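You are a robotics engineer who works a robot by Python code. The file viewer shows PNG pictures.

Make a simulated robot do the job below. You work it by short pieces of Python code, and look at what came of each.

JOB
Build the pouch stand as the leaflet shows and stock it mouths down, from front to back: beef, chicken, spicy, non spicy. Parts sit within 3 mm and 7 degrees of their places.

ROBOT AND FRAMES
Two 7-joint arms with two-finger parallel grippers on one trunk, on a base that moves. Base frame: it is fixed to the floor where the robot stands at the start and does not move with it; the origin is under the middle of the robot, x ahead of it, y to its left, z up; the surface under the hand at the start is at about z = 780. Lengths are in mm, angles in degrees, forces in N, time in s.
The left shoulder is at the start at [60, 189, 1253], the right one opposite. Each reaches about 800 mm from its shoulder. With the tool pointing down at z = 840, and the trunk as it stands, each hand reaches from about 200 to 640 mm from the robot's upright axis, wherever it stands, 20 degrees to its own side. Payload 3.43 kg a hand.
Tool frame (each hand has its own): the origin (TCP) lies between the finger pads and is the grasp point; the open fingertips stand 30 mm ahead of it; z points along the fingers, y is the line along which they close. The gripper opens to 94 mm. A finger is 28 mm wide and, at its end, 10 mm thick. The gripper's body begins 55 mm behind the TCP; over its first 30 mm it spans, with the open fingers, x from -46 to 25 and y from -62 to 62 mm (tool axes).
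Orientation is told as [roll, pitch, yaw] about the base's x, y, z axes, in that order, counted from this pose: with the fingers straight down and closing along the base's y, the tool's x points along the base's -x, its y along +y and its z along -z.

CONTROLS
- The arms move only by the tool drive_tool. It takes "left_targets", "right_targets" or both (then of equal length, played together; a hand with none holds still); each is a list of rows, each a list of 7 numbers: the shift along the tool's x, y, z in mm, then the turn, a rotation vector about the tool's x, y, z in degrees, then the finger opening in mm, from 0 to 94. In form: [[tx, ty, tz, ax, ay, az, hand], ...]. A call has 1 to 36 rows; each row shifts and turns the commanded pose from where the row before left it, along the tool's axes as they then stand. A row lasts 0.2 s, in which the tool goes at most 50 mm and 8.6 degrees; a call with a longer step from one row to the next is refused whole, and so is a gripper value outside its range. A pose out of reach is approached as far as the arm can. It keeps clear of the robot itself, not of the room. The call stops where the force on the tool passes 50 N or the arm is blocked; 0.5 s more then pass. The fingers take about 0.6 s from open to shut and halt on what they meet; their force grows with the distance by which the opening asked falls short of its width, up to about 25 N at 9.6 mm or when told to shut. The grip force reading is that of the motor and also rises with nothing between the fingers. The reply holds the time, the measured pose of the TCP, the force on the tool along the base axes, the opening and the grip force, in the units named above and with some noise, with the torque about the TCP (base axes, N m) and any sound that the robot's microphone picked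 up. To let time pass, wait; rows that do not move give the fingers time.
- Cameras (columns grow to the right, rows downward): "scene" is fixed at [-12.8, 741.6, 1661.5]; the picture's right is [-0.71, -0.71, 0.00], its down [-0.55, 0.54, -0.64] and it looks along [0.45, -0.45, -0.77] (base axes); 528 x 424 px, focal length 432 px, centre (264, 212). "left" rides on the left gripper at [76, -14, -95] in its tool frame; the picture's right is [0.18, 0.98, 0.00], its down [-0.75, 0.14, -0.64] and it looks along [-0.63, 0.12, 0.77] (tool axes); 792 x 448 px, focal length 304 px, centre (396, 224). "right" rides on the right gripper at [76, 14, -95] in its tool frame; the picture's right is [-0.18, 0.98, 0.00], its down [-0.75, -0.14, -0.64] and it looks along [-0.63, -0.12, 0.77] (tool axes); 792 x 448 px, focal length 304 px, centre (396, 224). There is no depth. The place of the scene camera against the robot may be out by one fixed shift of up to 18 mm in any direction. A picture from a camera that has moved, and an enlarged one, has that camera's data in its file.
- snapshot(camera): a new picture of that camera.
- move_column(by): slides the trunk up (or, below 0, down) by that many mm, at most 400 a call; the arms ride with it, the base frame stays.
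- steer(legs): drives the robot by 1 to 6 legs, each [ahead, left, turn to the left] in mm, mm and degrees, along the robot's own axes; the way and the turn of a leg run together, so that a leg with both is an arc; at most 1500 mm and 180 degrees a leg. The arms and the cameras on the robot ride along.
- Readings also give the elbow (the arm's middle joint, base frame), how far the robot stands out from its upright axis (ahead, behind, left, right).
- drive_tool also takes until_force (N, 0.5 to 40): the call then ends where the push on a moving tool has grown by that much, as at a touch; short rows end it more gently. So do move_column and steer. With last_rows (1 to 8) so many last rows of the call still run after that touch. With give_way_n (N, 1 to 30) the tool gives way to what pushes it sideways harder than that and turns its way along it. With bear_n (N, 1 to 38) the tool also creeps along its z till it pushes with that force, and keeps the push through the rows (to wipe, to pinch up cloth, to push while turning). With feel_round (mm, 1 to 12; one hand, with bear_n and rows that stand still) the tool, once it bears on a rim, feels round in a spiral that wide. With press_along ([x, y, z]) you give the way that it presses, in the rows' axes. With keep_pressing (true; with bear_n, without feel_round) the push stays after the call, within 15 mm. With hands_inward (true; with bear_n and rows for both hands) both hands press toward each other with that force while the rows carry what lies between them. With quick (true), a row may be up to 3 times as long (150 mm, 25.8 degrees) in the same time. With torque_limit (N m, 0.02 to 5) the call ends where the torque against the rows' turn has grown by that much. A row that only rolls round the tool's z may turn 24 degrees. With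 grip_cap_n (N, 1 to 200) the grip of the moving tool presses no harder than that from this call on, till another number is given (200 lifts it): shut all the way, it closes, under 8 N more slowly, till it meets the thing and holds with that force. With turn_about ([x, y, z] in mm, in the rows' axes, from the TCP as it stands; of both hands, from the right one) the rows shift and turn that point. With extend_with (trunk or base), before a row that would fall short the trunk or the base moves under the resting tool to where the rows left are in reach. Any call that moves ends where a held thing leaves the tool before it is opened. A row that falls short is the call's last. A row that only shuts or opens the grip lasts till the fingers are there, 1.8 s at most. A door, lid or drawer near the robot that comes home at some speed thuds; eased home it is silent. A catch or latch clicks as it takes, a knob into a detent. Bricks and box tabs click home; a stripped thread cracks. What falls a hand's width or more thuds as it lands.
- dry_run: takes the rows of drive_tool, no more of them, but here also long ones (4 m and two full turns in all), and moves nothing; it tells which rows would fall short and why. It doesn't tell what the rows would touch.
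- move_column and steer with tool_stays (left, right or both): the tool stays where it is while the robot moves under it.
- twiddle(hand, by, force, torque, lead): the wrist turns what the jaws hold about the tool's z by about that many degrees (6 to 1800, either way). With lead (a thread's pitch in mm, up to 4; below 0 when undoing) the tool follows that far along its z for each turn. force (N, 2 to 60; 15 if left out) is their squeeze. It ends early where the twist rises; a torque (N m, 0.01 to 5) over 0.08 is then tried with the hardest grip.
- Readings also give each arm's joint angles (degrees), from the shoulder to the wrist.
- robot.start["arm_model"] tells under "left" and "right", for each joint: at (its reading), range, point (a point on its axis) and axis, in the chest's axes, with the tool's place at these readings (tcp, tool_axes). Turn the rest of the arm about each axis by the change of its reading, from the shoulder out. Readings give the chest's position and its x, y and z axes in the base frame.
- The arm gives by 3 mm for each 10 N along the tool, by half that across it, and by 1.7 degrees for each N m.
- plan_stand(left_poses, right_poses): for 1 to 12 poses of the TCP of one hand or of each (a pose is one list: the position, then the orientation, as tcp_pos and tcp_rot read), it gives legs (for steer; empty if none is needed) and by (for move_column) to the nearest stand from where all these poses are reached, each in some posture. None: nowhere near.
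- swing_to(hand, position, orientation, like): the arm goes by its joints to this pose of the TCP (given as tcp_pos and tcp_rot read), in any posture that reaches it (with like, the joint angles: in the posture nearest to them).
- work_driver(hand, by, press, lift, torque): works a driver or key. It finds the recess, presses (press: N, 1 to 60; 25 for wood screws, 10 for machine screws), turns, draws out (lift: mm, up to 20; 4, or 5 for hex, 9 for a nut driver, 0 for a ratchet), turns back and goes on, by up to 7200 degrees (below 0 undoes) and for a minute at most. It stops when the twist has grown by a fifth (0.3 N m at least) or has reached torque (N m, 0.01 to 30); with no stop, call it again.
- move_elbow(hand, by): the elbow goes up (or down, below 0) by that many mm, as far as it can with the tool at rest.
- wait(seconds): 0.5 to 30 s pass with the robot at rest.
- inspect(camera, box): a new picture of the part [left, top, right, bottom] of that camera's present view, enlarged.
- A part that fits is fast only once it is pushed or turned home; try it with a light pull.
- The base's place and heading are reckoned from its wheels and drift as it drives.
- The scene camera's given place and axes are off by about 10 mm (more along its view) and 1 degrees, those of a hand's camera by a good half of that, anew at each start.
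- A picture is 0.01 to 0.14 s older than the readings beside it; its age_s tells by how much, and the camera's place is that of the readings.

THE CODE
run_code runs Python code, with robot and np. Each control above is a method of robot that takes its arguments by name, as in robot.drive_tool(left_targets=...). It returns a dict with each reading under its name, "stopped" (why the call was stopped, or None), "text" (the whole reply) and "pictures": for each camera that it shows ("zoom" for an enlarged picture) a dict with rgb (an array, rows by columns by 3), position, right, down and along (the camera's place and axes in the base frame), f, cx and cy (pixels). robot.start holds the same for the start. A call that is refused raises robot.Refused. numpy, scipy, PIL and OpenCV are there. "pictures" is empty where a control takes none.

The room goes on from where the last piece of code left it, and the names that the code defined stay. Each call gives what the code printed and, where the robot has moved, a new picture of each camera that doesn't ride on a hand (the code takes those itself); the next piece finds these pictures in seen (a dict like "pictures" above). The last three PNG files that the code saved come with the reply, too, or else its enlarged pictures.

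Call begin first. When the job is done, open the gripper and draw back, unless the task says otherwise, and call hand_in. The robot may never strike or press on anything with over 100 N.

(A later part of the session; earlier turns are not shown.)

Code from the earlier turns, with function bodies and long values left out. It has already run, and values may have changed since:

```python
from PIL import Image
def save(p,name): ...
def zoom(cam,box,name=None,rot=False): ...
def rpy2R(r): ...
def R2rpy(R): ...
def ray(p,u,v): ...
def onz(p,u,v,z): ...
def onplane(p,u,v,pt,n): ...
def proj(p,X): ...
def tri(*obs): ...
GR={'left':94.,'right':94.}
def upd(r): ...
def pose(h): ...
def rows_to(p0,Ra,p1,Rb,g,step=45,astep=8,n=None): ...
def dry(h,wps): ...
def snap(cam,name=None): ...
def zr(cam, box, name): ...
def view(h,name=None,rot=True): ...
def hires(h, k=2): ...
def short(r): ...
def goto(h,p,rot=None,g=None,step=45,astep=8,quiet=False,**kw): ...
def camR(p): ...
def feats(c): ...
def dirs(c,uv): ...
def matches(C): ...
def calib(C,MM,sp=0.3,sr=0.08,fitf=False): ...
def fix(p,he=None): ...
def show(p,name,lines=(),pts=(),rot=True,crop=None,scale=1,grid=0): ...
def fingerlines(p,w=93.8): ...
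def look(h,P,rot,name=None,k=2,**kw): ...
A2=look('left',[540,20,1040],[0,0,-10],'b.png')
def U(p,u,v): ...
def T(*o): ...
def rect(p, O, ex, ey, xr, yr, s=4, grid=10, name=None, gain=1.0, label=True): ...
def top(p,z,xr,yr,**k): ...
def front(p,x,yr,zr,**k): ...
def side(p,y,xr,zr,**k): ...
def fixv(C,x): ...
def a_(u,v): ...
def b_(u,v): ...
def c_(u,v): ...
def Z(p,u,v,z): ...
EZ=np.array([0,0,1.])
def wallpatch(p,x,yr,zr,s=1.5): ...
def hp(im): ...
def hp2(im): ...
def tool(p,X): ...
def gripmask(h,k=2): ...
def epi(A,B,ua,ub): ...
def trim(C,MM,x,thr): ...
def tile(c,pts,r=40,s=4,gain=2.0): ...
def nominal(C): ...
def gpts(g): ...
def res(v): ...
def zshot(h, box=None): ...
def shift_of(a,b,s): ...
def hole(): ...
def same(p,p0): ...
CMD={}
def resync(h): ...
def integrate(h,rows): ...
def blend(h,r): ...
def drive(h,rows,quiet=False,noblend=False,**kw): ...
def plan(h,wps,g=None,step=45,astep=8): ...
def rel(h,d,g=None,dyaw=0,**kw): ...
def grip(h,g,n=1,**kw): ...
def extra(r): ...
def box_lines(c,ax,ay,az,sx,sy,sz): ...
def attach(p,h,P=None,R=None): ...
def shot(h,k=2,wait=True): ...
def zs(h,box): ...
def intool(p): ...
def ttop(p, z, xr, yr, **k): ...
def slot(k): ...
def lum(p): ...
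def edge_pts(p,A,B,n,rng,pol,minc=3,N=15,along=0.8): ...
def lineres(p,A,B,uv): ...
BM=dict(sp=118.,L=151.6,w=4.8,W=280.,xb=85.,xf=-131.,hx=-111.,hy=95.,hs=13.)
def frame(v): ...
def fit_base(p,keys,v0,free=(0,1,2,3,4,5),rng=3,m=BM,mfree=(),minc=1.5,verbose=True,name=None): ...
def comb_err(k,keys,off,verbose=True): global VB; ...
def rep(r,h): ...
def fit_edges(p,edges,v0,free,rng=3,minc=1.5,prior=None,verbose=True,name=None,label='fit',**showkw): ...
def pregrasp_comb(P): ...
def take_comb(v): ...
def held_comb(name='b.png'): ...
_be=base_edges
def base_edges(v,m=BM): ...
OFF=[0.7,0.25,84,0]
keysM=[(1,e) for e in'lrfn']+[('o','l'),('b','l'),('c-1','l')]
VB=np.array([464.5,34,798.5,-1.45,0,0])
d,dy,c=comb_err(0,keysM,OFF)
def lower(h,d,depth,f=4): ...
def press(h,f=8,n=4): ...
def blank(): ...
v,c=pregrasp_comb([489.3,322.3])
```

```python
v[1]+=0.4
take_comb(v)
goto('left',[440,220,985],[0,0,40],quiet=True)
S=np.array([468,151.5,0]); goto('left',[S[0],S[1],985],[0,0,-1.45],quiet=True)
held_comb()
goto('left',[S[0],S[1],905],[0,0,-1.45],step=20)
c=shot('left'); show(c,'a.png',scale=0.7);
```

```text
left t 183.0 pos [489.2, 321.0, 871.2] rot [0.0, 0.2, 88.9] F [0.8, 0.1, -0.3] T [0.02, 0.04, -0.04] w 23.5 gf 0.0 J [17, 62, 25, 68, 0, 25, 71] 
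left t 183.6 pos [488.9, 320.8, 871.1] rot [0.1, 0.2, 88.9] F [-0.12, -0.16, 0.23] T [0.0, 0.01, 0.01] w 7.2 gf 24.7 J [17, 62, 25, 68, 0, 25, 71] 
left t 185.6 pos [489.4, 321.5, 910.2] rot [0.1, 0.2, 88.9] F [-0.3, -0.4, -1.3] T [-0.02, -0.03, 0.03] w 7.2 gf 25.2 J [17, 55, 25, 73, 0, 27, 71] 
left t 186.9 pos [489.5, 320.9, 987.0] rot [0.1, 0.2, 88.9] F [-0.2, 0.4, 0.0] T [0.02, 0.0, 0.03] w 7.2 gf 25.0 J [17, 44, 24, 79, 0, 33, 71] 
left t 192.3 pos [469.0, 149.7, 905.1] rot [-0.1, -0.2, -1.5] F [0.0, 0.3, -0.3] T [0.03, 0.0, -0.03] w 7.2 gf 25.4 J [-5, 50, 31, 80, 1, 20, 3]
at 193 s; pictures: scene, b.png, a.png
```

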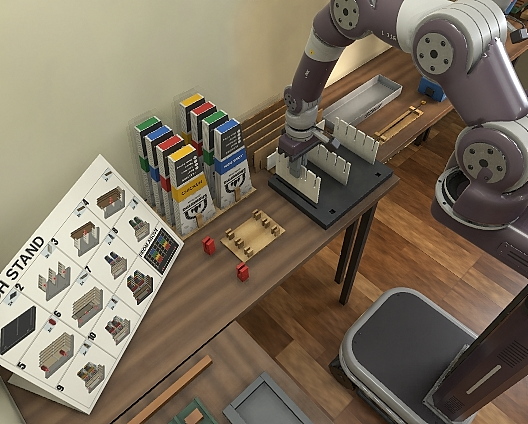

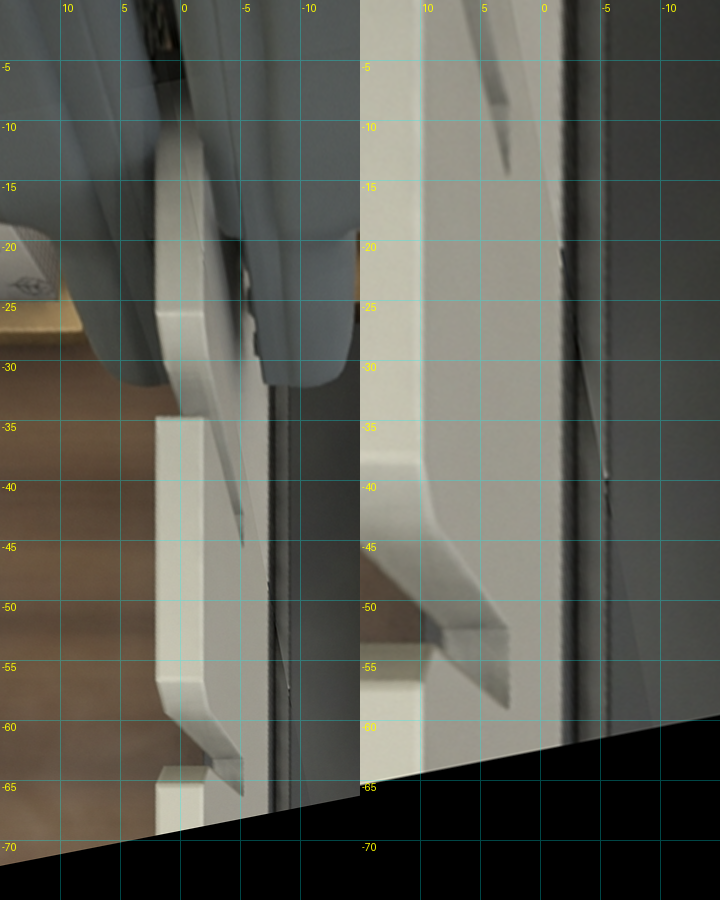

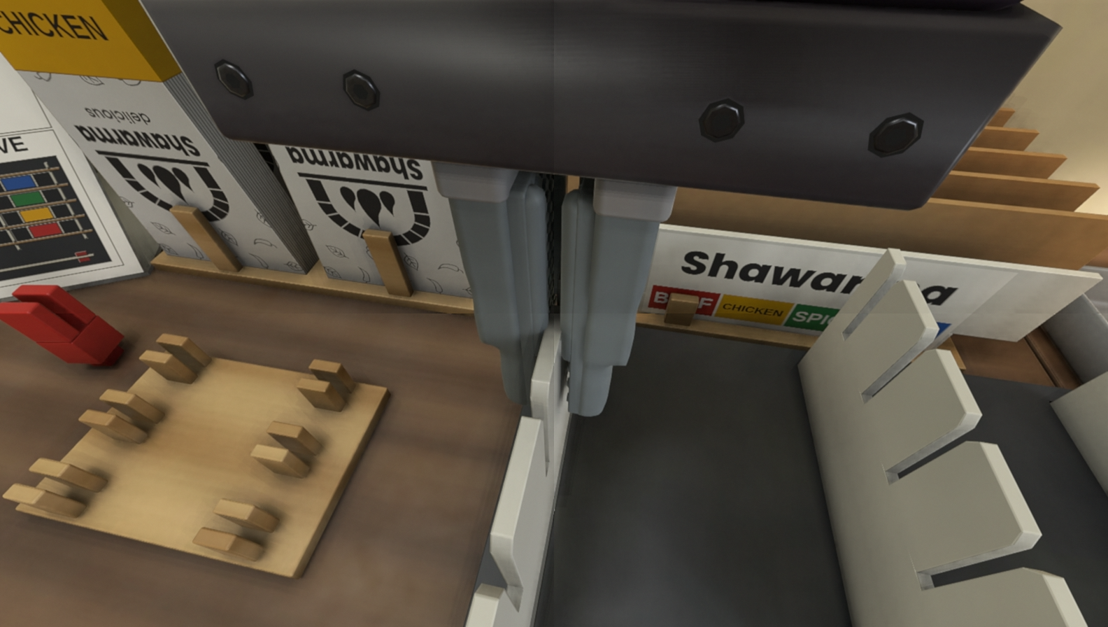

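```python
OFF=[-1.1,0.2,85,0]
rel('left',[0,12,5],quiet=True)
c=shot('left')
keysL=[('b','l'),('c0','l'),(1,'l'),(1,'r')]
v,m=fit_base(c,keysL,[465,33.5,799.4,-1.48],free=(0,1,3),name='a.png')
ttop(c,799.4,(-75,95),(-150,10),s=6,grid=10,name='b.png',gain=1.8); print(c['tcp'])
```

```text
base [466.97  32.9  799.4   -1.35   0.     0.  ] {} bl:9/0.1 c0l:13/0.2 1l:9/0.1 1r:9/-0.4
[468.1 163.2 910. ]
at 194 s; pictures: scene, a.png, b.png
```

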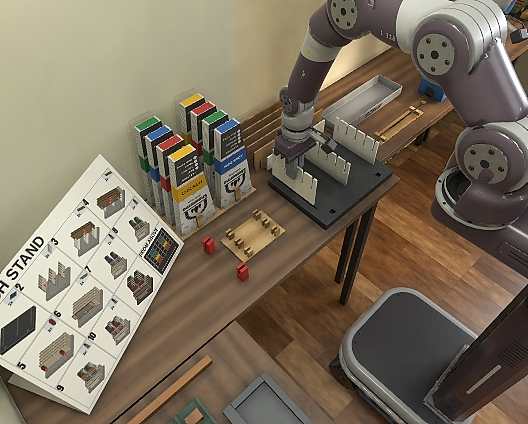

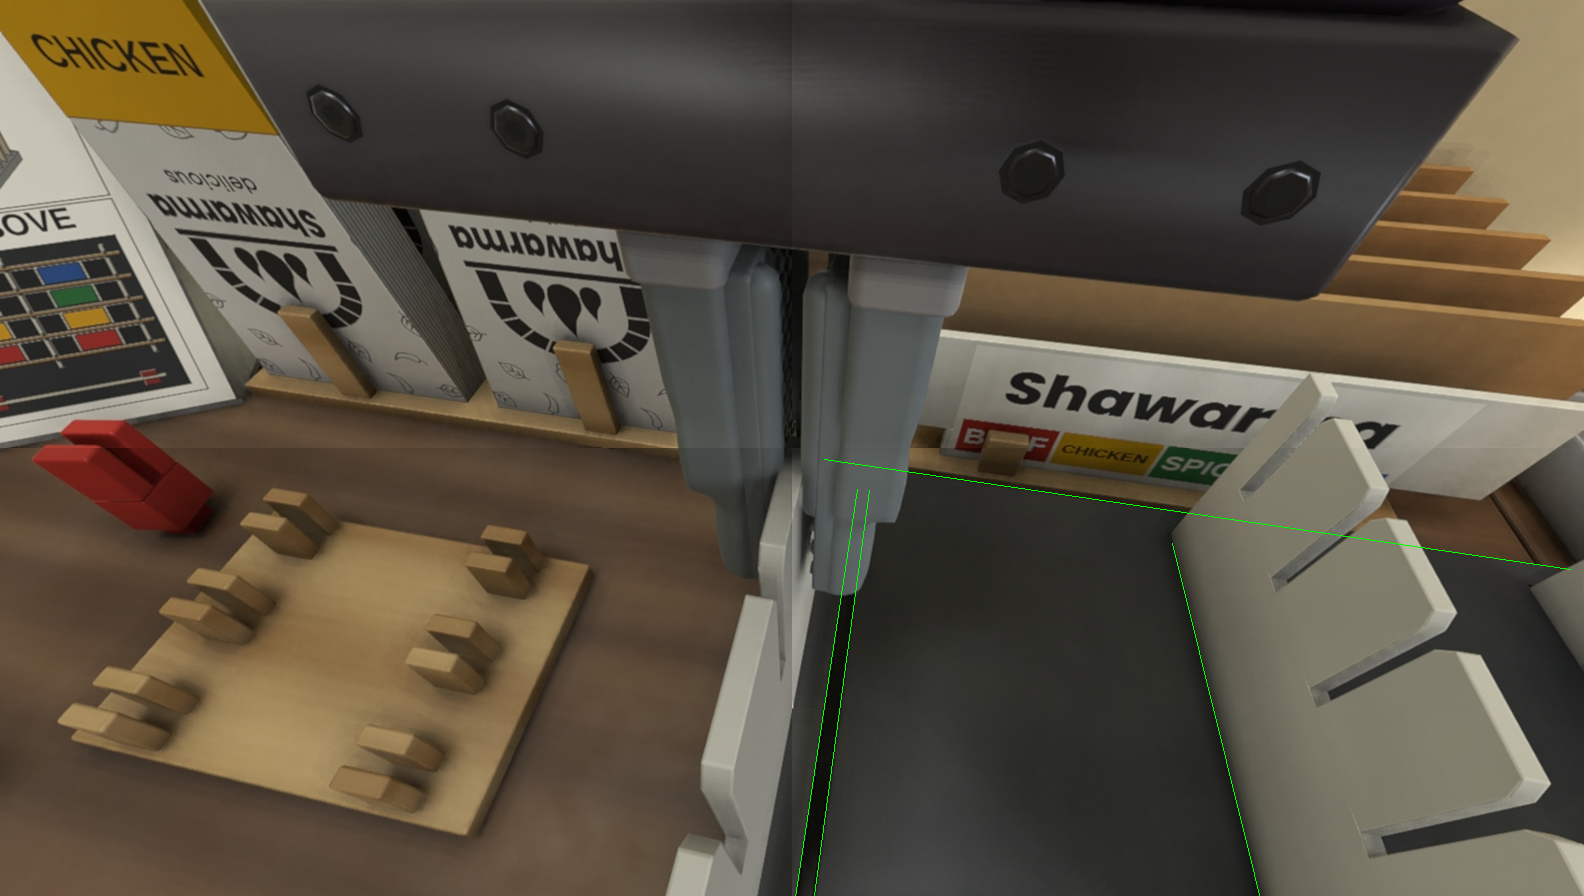

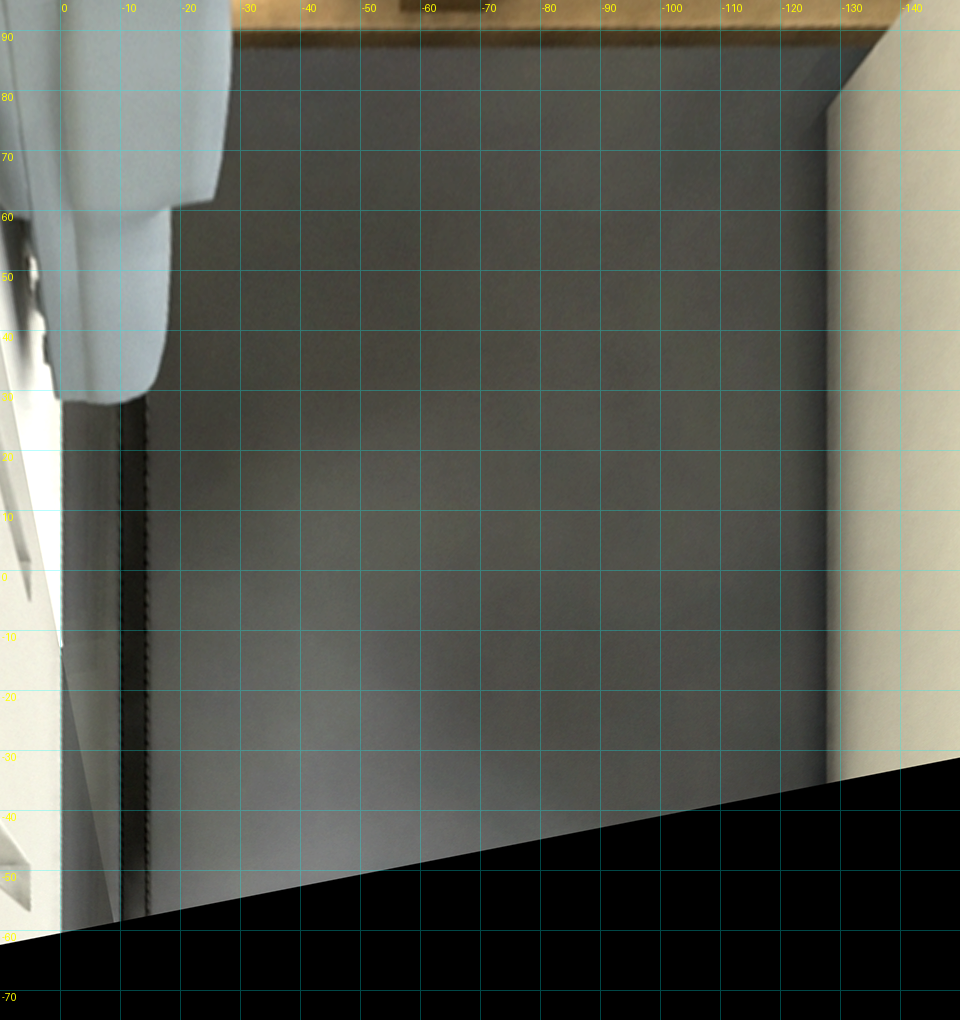

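```python
def comb_err(k,keys,off,verbose=True,free=(0,1,2,3,4,5)):
    global VB
    c=shot('left'); v,m=fit_base(c,keys,VB[:4],verbose=verbose,free=free); VB=v
    o,R=frame(v); tgt=o+k*118*R[:,1]
    bot=c['tcp']+c['R']@np.array(off[:3]); d=tgt-bot
    dy=v[3]-(R2rpy(c['R'])[2]+off[3])
    with np.printoptions(precision=2): print('err',d,'dyaw %.2f'%dy,'cmd',c['tcp'],R2rpy(c['R']))
    return d,dy,c
VB=v; o,R=frame(v); d=o+118*R[:,1]-(c['tcp']+c['R']@np.array(OFF[:3]))
rel('left',[d[0],d[1]+0.3,d[2]+7],dyaw=v[3]-R2rpy(c['R'])[2],step=8,quiet=True)
keysL=[('b','l'),('c0','l')]
d,dy,c=comb_err(1,keysL,OFF,free=(0,1,3))
rel('left',[d[0],d[1],d[2]+3],dyaw=dy*0.5,quiet=True)
d,dy,c=comb_err(1,keysL,OFF,free=(0,1,3))
if np.abs(d[:2]).max()<0.8: s=lower('left',d,13)
blank()
```

```text
base [467.93  34.16 799.4   -1.39   0.     0.  ] {} bl:5/0.0 c0l:13/0.0
err [ 1.03  0.95 -7.  ] dyaw -0.04 cmd [468.61 151.02 891.4 ] [-0.02 -0.03 -1.35]
base [467.7   34.   799.4   -1.41   0.     0.  ] {} bl:6/-0.1 c0l:13/0.0
err [-0.19 -0.15 -3.  ] dyaw -0.04 cmd [469.63 151.97 887.4 ] [-0.02 -0.03 -1.37]
(resync)
left t 198.3 pos [469.4, 151.5, 884.8] rot [0.2, 0.1, -1.5] F [0.1, 0.5, -0.4] T [-0.02, -0.01, 0.0] w 7.2 gf 25.0 J [-5, 54, 30, 77, 0, 19, 4] STOP stopped in row 4 (left hand): the force on the tool changed by as much as was asked; the c
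sunk -0.4
at 198 s; pictures: scene, n.png
```

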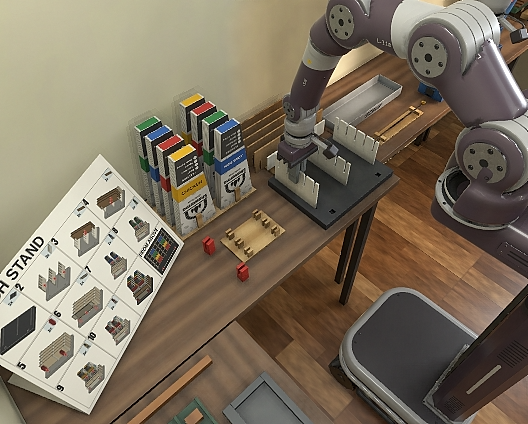

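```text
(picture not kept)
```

```python
VB[2]=CMD['left']['p'][2]-85
d,dy,c=comb_err(1,keysL,OFF,free=(0,1,3))
p=zs('left',[370,290,450,448]); ttop(p,VB[2],(-62,20),(-12,12),s=12,grid=5,name='b.png',gain=1.5)
r=drive('left',[[0,0,2,0,0,0,0]]+[[0,0,0,0,0,0,0]]*3,noblend=True)
r=upd(robot.wait(seconds=0.5)); rep(r,'left')
```

```text
base [466.94  33.86 799.8   -1.47   0.     0.  ] {} bl:7/0.1 c0l:13/-0.0
err [-0.39 -0.15  0.  ] dyaw 0.03 cmd [469.4 151.5 884.8] [ 0.2  0.1 -1.5]
left t 199.7 pos [468.8, 151.1, 884.1] rot [0.3, -0.1, -1.2] F [-1.14, -0.37, 3.63] T [-0.03, -0.16, 0.08] w 7.2 gf 25.1 J [-5, 54, 31, 77, 0, 18, 4] 
left t 200.2 pos [468.9, 151.1, 884.1] rot [0.2, -0.2, -1.3] F [-1.59, -0.09, 4.02] T [0.0, -0.15, 0.06] w 7.2 gf 24.2 J [-5, 54, 31, 77, 0, 18, 4]
at 200 s; pictures: scene, b.png
```

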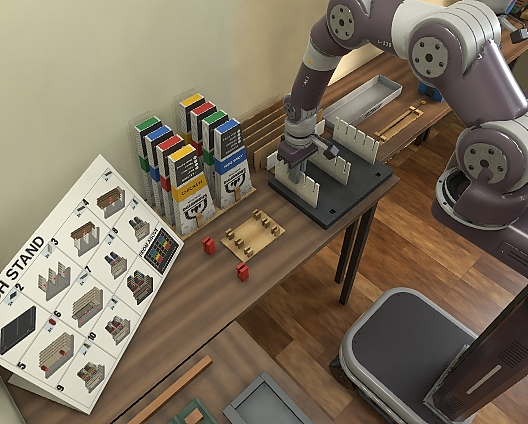

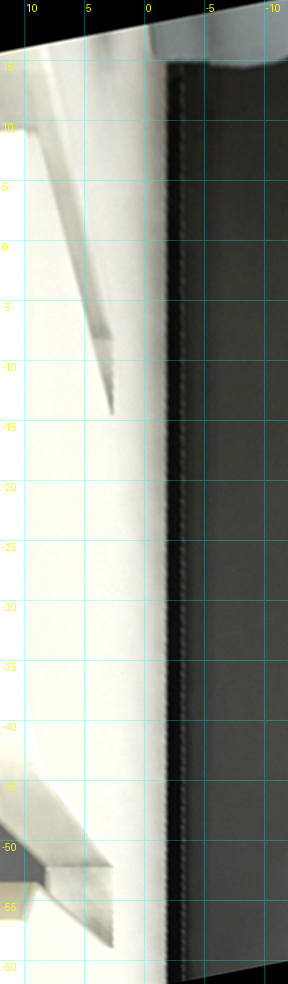

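```python
rel('left',[0,0,4],quiet=True); rel('left',[-0.5,-0.9,0],quiet=True)
r=rel('left',[0,0,-16],step=1.5,until_force=4)
p=zs('left',[370,290,450,448]); ttop(p,VB[2],(-62,20),(-12,12),s=12,grid=5,name='b.png',gain=1.5);
```

```text
(resync)
left t 203.5 pos [468.2, 152.6, 883.2] rot [0.1, 0.1, -1.3] F [-0.3, 0.2, 0.2] T [-0.01, -0.05, 0.0] w 7.2 gf 25.1 J [-5, 53, 31, 77, 0, 19, 4] STOP stopped in row 3 (left hand): the force on the tool changed by as much as was asked; the c
at 203 s; pictures: scene, b.png
```

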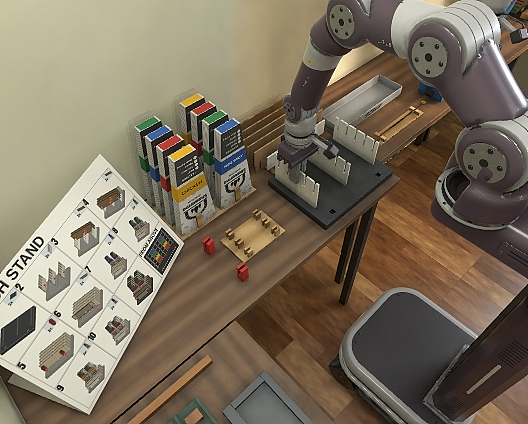

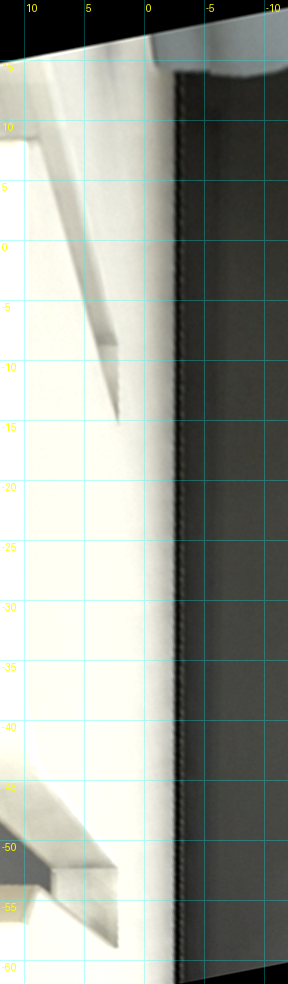

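```python
r=drive('left',[[0,0,2,0,0,0,0]]+[[0,0,0,0,0,0,0]]*3,noblend=True)
r=upd(robot.wait(seconds=0.5)); rep(r,'left')
VB[2]=CMD['left']['p'][2]+1.5-85
d,dy,c=comb_err(1,keysL,OFF,free=(0,1,3))
zoom('scene',[262,150,342,215],'a.png');
```

```text
left t 204.3 pos [469.9, 151.3, 884.4] rot [0.1, -0.2, -1.3] F [-1.77, 0.04, 4.1] T [0.01, -0.16, 0.01] w 7.2 gf 24.9 J [-5, 54, 31, 77, -1, 18, 5] 
left t 204.8 pos [470.0, 151.3, 884.4] rot [0.1, -0.3, -1.3] F [-1.79, -0.36, 4.15] T [-0.03, -0.21, 0.02] w 7.2 gf 25.5 J [-5, 54, 31, 77, -1, 18, 5] 
base [464.29  35.33 797.7   -1.14   0.     0.  ] {} bl:7/0.0 c0l:13/-0.0
err [-2.53  0.38  1.5 ] dyaw 0.16 cmd [468.2 152.6 881.2] [ 0.1  0.1 -1.3]
at 205 s; pictures: scene, a.png
```

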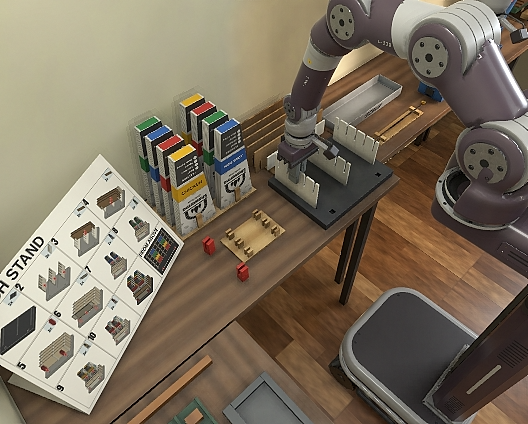

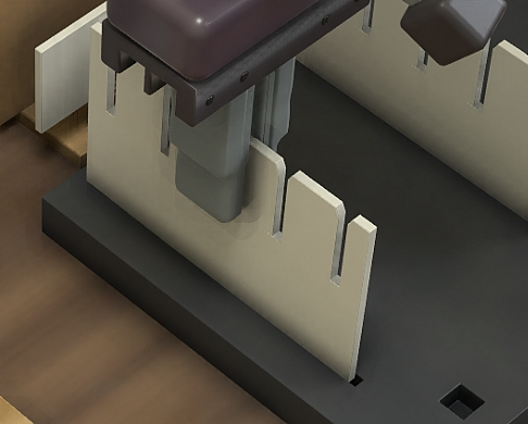

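```python
rel('left',[0,0,3.5],quiet=True); rel('left',[-1.9,0,0],quiet=True)
r=rel('left',[0,0,-16],step=1.5,until_force=4)
zoom('scene',[262,150,342,215],'a.png');
```

```text
(resync)
left t 209.0 pos [468.0, 151.0, 875.6] rot [0.2, 0.3, -1.3] F [-1.1, 0.9, -1.0] T [0.01, 0.07, 0.03] w 7.2 gf 25.0 J [-5, 55, 31, 76, 0, 18, 4] STOP stopped in row 10 (left hand): the force on the tool changed by as much as was asked; the
at 209 s; pictures: scene, a.png
```

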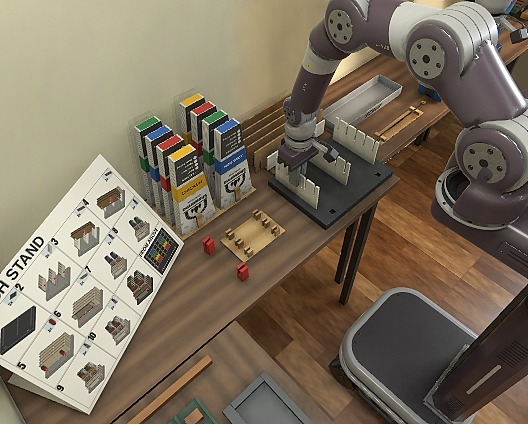

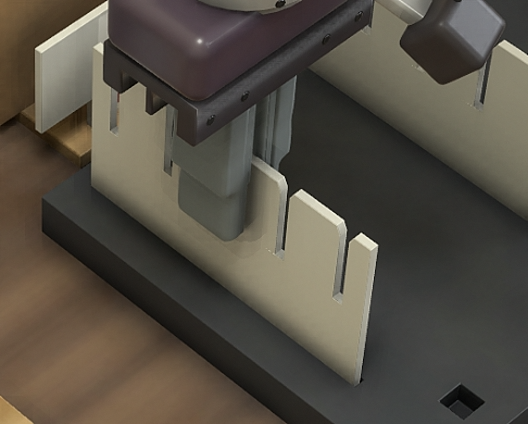

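```python
press('left'); grip('left',24); rel('left',[0,0,50],step=12,quiet=True); rel('left',[0,0,50],quiet=True)
goto('left',[370,40,1000],[0,0,-10],g=94)
c=shot('left'); show(c,'a.png'); C3=c
v,m=fit_base(c,[('o','l'),('o','r'),('b','r')]+[(k,e) for k in 'LR' for e in 'lrfn'],[465,33.5,799.4,-1.45]); VB=v
top(c,v[2]+80.5,(370,560),(-120,190),s=4.5,name='b.png');
```

```text
left t 211.7 pos [468.1, 150.7, 875.3] rot [0.3, 0.3, -1.5] F [-1.09, -0.32, 10.53] T [-0.02, 0.15, -0.01] w 7.2 gf 25.5 J [-5, 55, 31, 76, 0, 19, 4] 
left t 212.8 pos [466.2, 151.1, 874.1] rot [-0.3, 0.0, -1.4] F [-0.01, 0.09, 1.28] T [0.02, 0.04, 0.04] w 23.7 gf 0.1 J [-5, 55, 31, 76, 1, 18, 3] 
left t 216.5 pos [370.4, 39.8, 999.0] rot [0.2, -0.2, -10.0] F [0.1, 0.0, -0.5] T [0.03, 0.01, 0.01] w 93.4 gf 0.1 J [-26, 26, 35, 101, -1, 18, 16] 
base [466.16  33.2  798.72  -1.39   0.09   0.13] {} ol:7/-0.1 or:7/-0.1 br:15/0.2 Ll:4/-0.6 Lr:4/0.2 Lf:4/-0.6 Ln:4/-0.6 Rl:4/0.0 Rr:4/0.1 Rf:4/-0.6 Rn:4/0.0
at 217 s; pictures: scene, a.png, b.png
```

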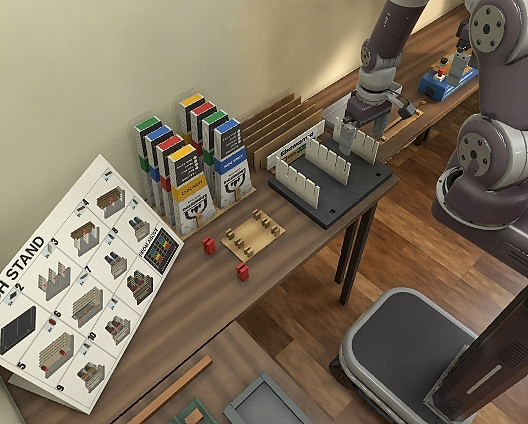

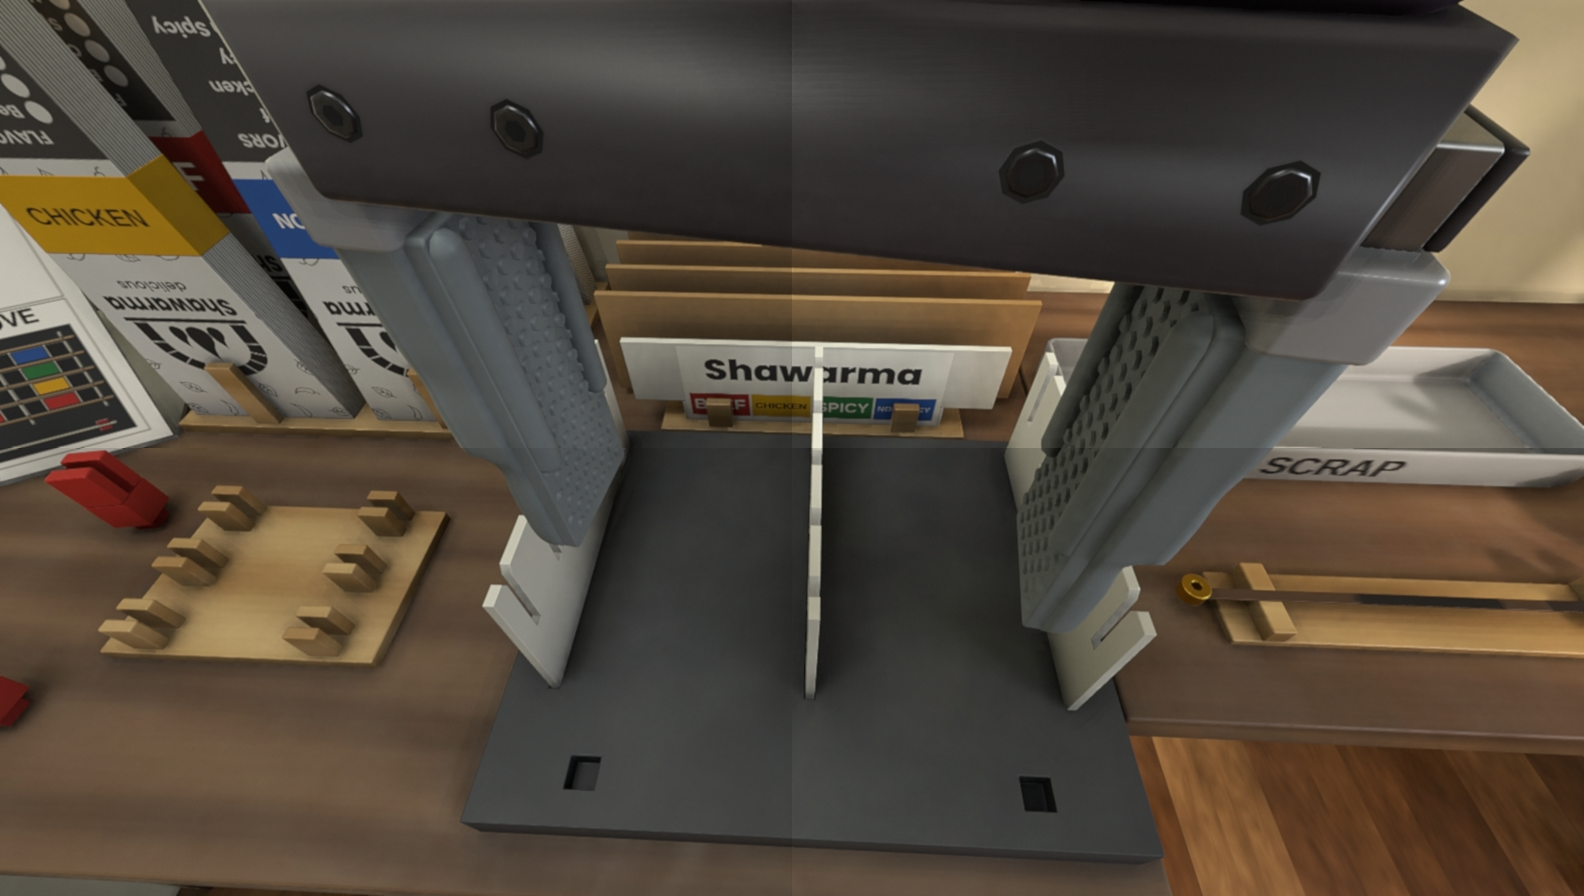

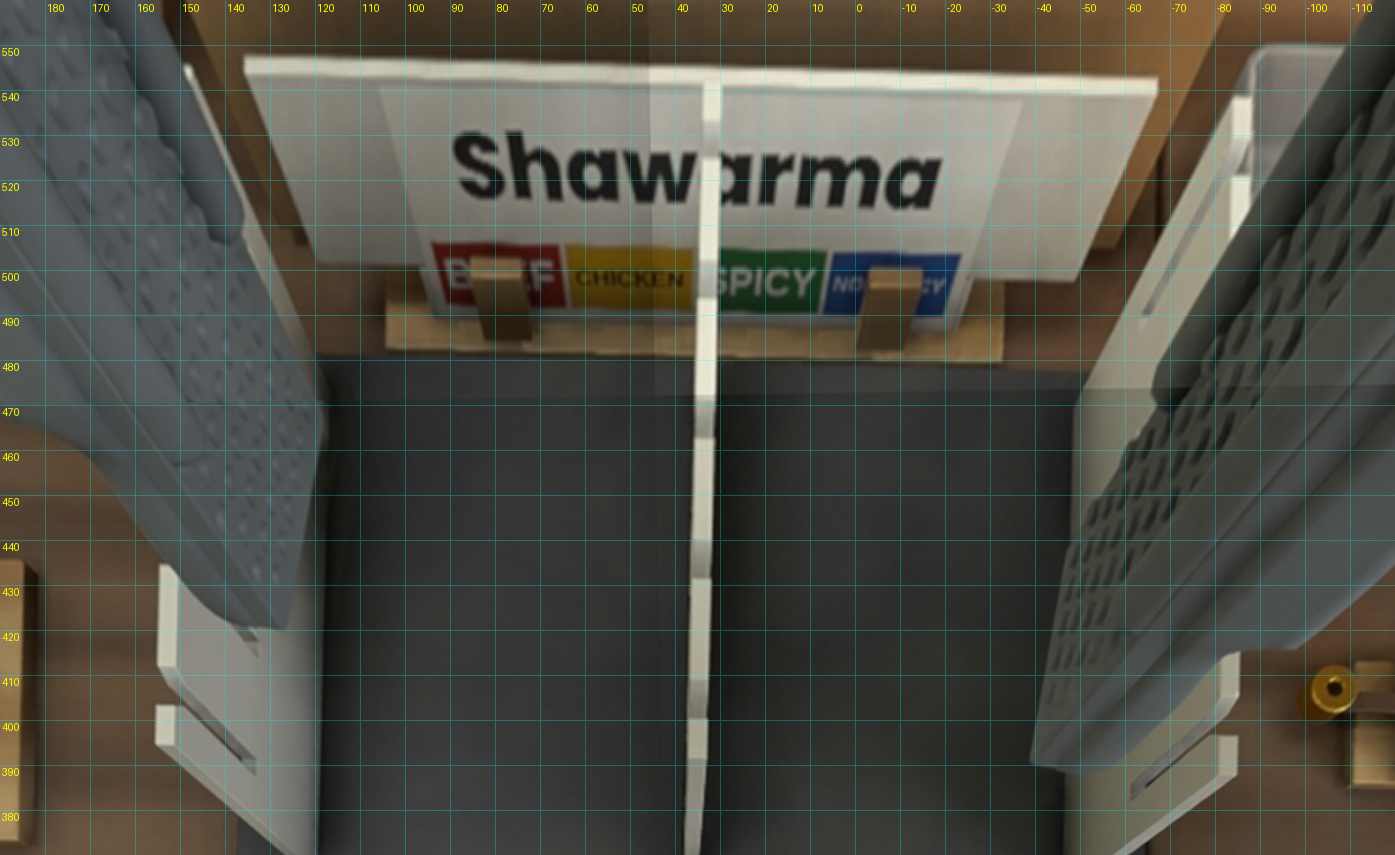

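```python
goto('left',[370,40,1020],[0,0,-10],quiet=True)
r=upd(robot.steer(legs=[[90,0,0]])); rep(r,'left'); print(r['robot x, y, heading'],r['chest position'])
resync('left');resync('right')
goto('left',[380,40,1000],[0,0,-10],quiet=True)
c=shot('left'); show(c,'a.png',scale=0.6)
v,m=fit_base(c,[('o','l'),('o','r'),('b','r')]+[(k,e) for k in 'LR' for e in 'lrfn'],[465,33.5,799.4,-1.45],rng=6); 
zoom('scene',[280,170,528,424],'b.png');
```

```text
left t 219.4 pos [457.3, 39.7, 1020.1] rot [0.1, -0.1, -10.1] F [-0.2, 0.4, 0.4] T [0.01, 0.02, 0.0] w 93.4 gf 0.1 J [-26, 22, 34, 103, 0, 21, 16] 
[90.8, 0.7, -0.2] [90.9, -0.2, 1258.3]
base [464.65  33.37 798.3   -1.38   0.17   0.28] {} ol:7/-0.1 or:4/0.0 br:14/0.2 Ll:4/-0.5 Lr:4/0.2 Lf:4/-0.8 Ln:4/-0.8 Rl:4/0.0 Rr:4/0.1 Rf:4/-0.6 Rn:4/-0.1
at 221 s; pictures: scene, a.png, b.png
```

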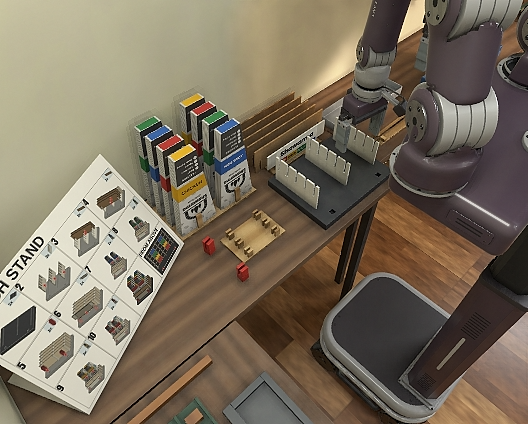

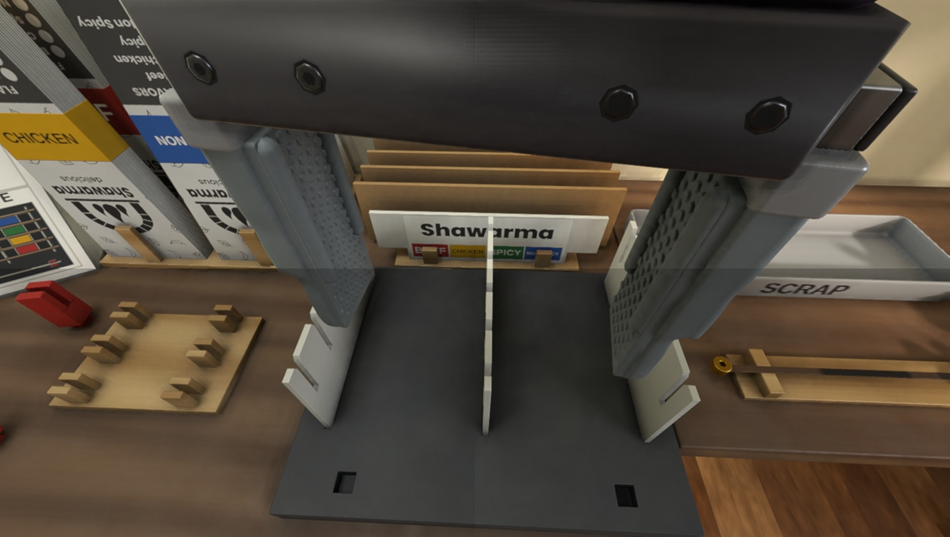

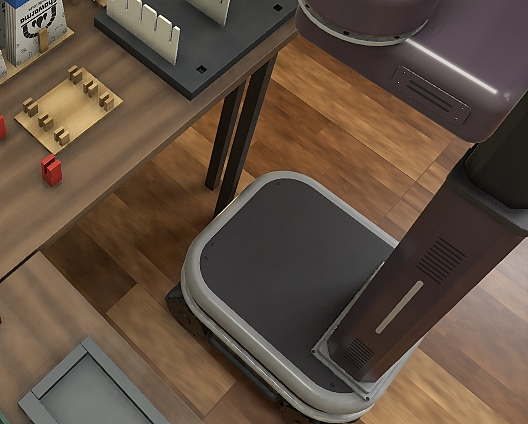

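```python
goto('left',[520,33,1000],[0,0,-91.4],g=20)
goto('left',[604,33,990],[0,0,-91.4],g=20,quiet=True)
goto('left',[604,33,925],[0,0,-91.4],g=20)
c=shot('left'); show(c,'a.png'); ttop(c,866,(-75,150),(-45,150),s=5,grid=10,name='b.png'); print(c['tcp'],R2rpy(c['R']))
```

```text
left t 223.5 pos [520.9, 33.9, 998.4] rot [0.1, -0.1, -91.7] F [0.0, 0.1, 0.0] T [0.04, 0.01, 0.02] w 20.2 gf 0.0 J [-23, 34, 30, 90, 0, 27, -69] 
left t 225.2 pos [602.3, 32.1, 924.3] rot [0.2, -0.1, -91.5] F [0.1, 0.2, 0.2] T [-0.02, -0.02, 0.04] w 20.2 gf 0.0 J [-19, 58, 22, 66, 0, 34, -72] 
[603.7  32.8 924.9] [  0.   -0.  -91.4]
at 226 s; pictures: scene, a.png, b.png
```

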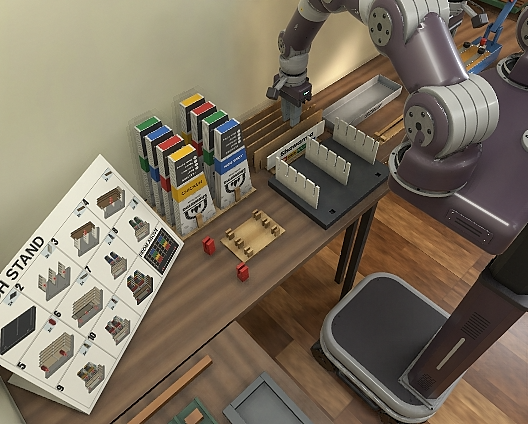

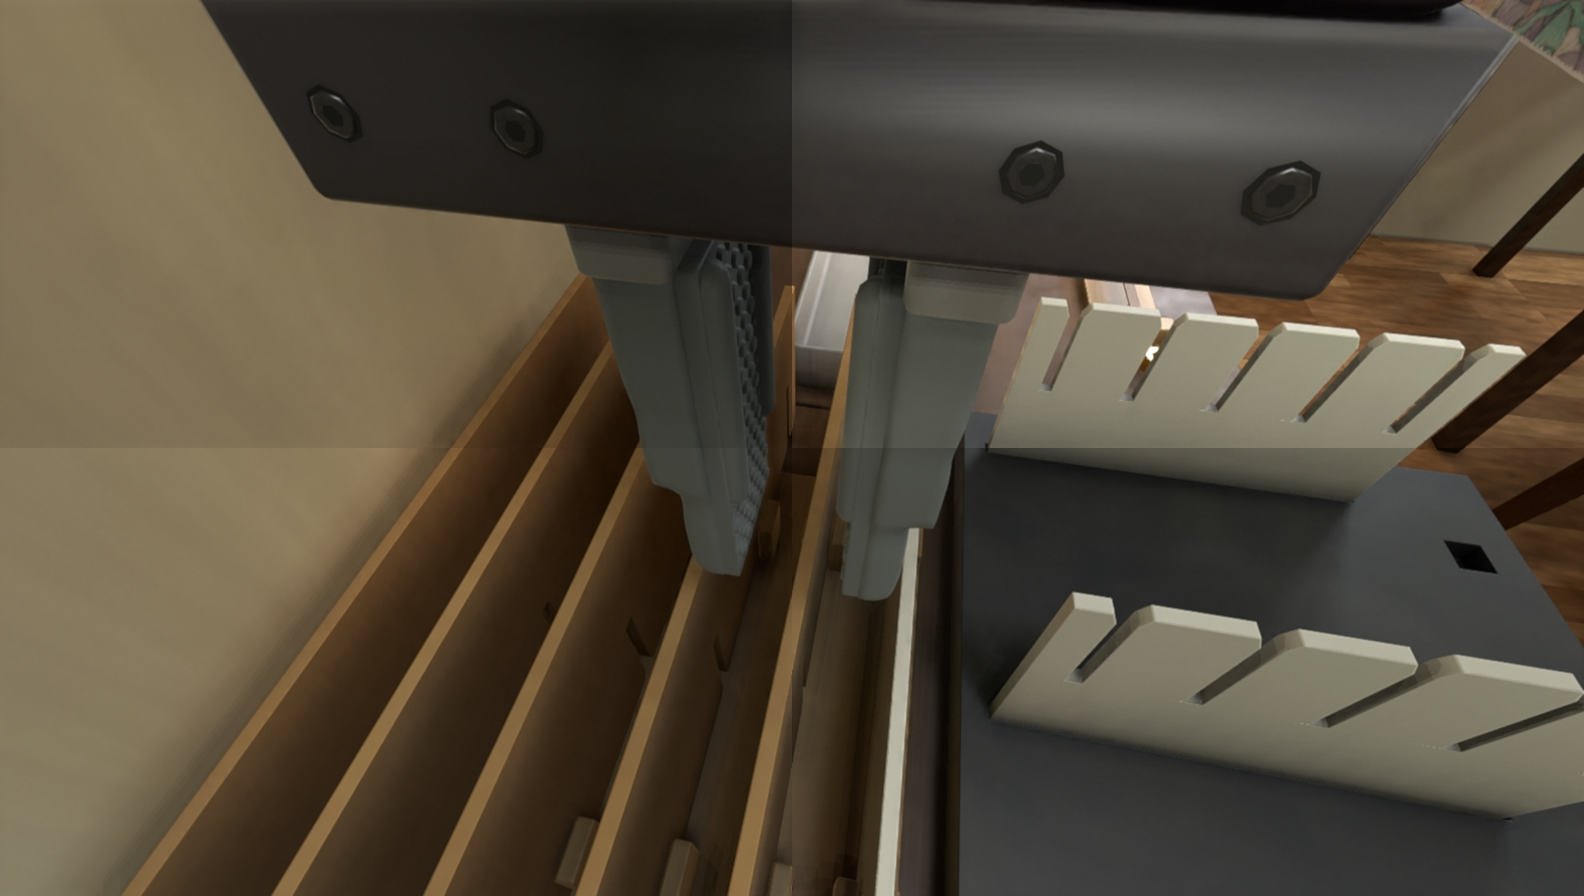

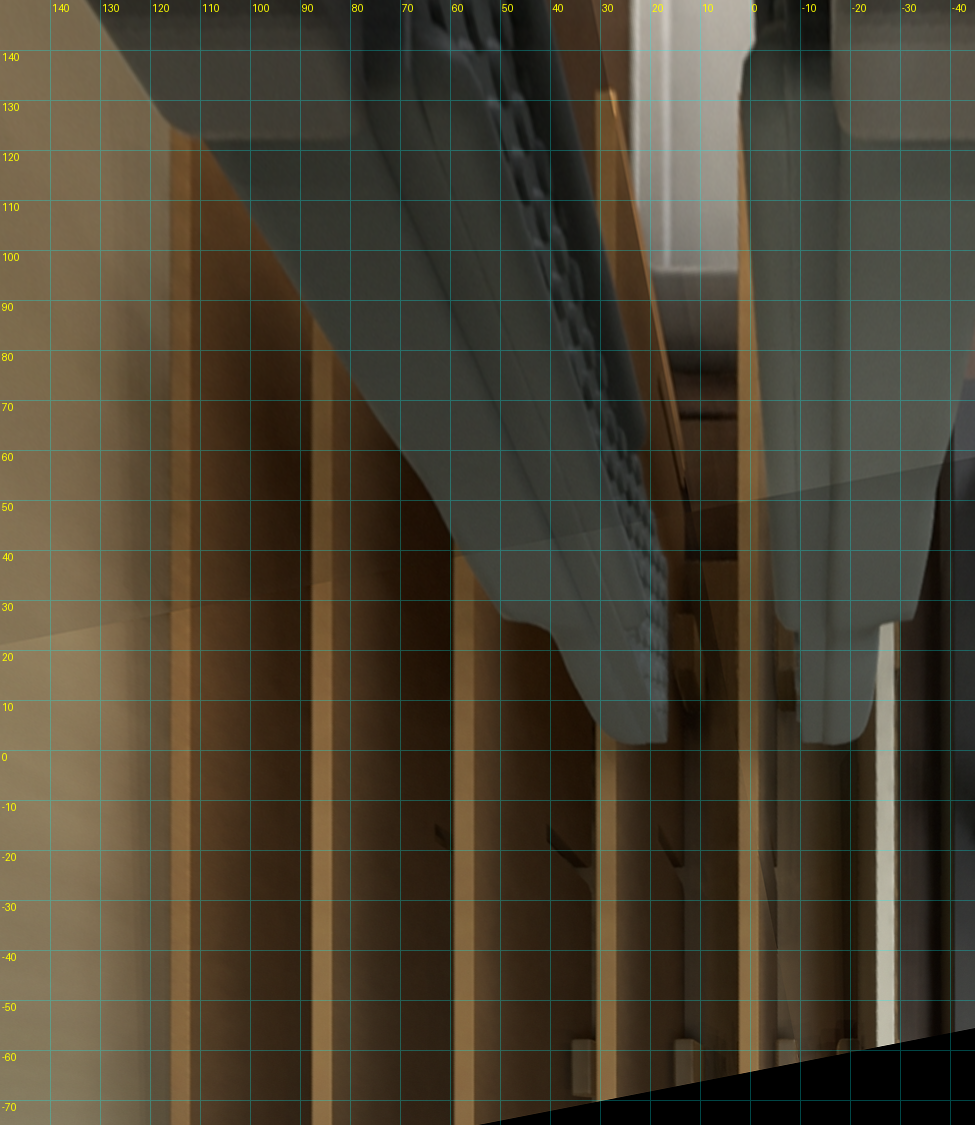

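```python
th=np.radians(-1.4); EX=np.array([np.cos(th),np.sin(th),0]); EY=np.array([-np.sin(th),np.cos(th),0])
P0=c['tcp'].copy(); P0[2]=0
ims=[rect(c,P0+EX*x,-EY,EZ,(-40,150),(875,775),s=5,grid=10,gain=1.8) for x in (-1.6,26.8,55.2)]
Image.fromarray(np.vstack(ims)).save('a.png')
q=attach(A2,'left',A2['tcp'],A2['R'])
rect(q,[602.3,33,0],-EY,EZ,(-145,145),(875,775),s=5,grid=10,gain=1.3,name='b.png');
```

```text
at 226 s; pictures: a.png, b.png
```

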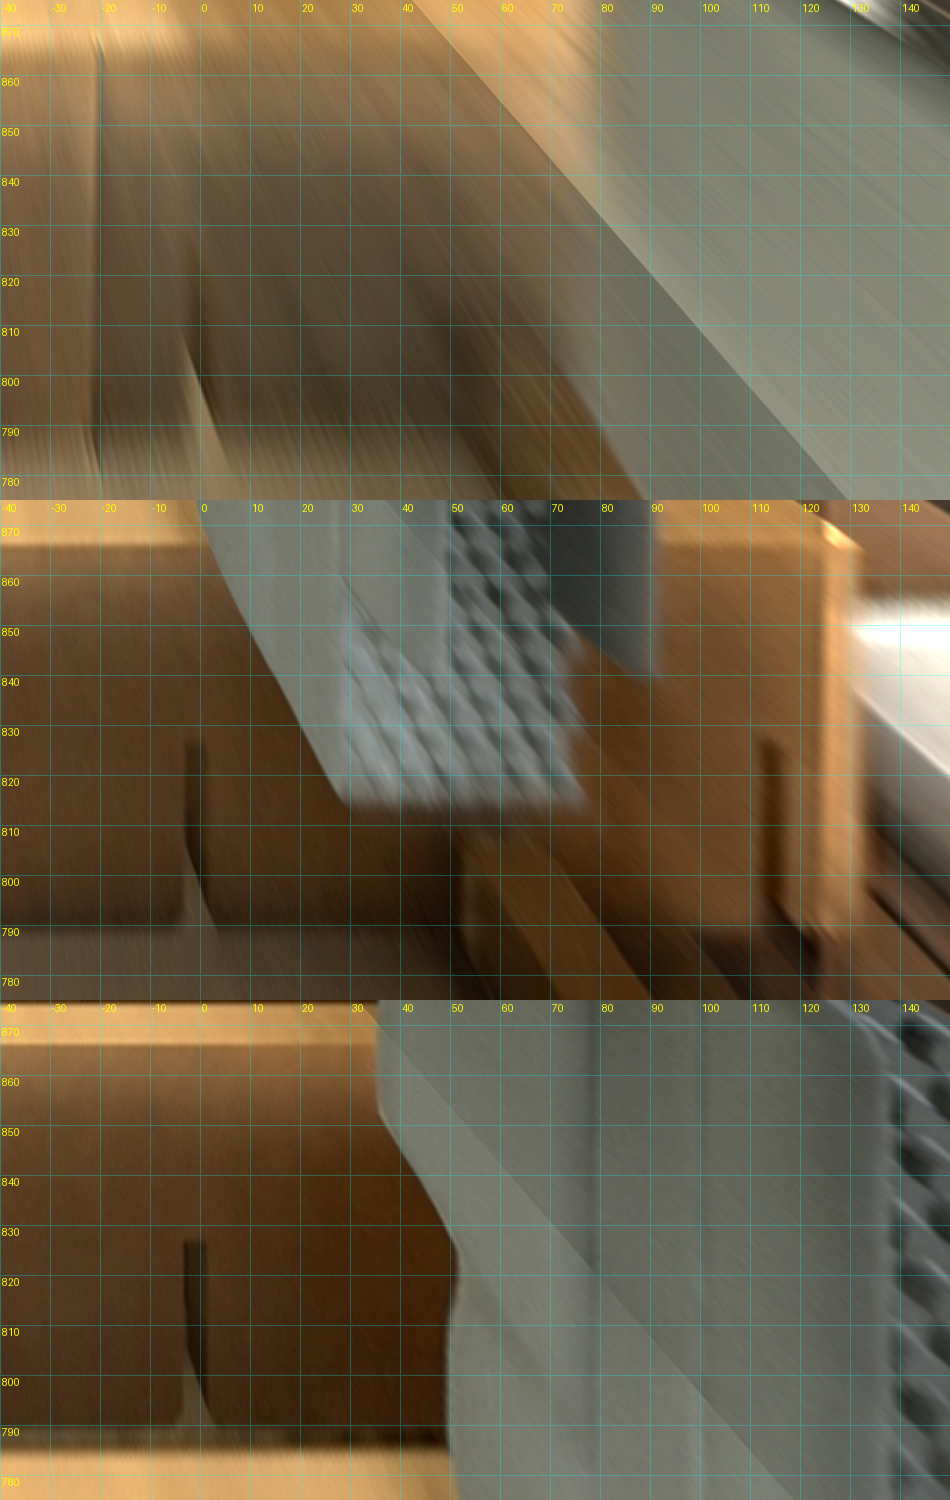

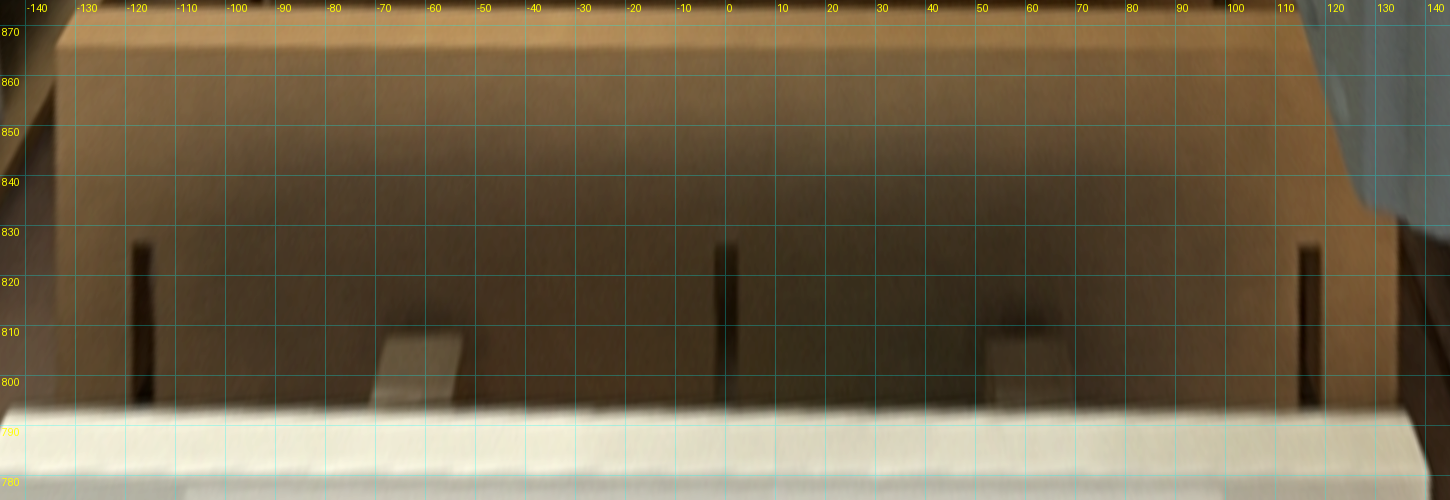

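```python
Pb=c['tcp']+EX*0.5-EY*25
goto('left',[Pb[0],Pb[1],905],[0,0,-91.4],g=16,noblend=True,quiet=True)
r=rel('left',[0,0,866-905],step=8,until_force=5)
assert not r['stopped']
c0=shot('left')
grip('left',0); rel('left',[0,0,8],step=4); r=rel('left',[0,0,32],step=8)
c=shot('left'); show(c0,'a.png',scale=0.6); show(c,'b.png',scale=0.6);
```

```text
left t 228.5 pos [602.8, 8.3, 866.6] rot [0.2, -0.1, -91.5] F [0.0, -0.2, 0.1] T [0.03, 0.02, -0.01] w 16.4 gf 0.2 J [-22, 70, 20, 56, 0, 33, -70] 
left t 229.6 pos [603.7, 7.2, 865.5] rot [0.2, 0.0, -91.5] F [-0.18, 0.14, 0.3] T [-0.02, 0.01, 0.0] w 7.5 gf 25.0 J [-22, 70, 20, 56, 0, 33, -70] 
left t 230.3 pos [603.9, 8.2, 875.4] rot [0.2, -0.1, -91.5] F [0.4, -0.1, 0.2] T [0.0, -0.01, -0.01] w 7.5 gf 25.0 J [-22, 68, 21, 58, 0, 33, -70] 
left t 231.6 pos [603.6, 8.1, 905.2] rot [0.1, 0.0, -91.5] F [1.0, -0.5, -0.7] T [-0.06, 0.02, 0.04] w 7.5 gf 25.3 J [-22, 63, 21, 61, 0, 35, -70]
at 232 s; pictures: scene, a.png, b.png
```

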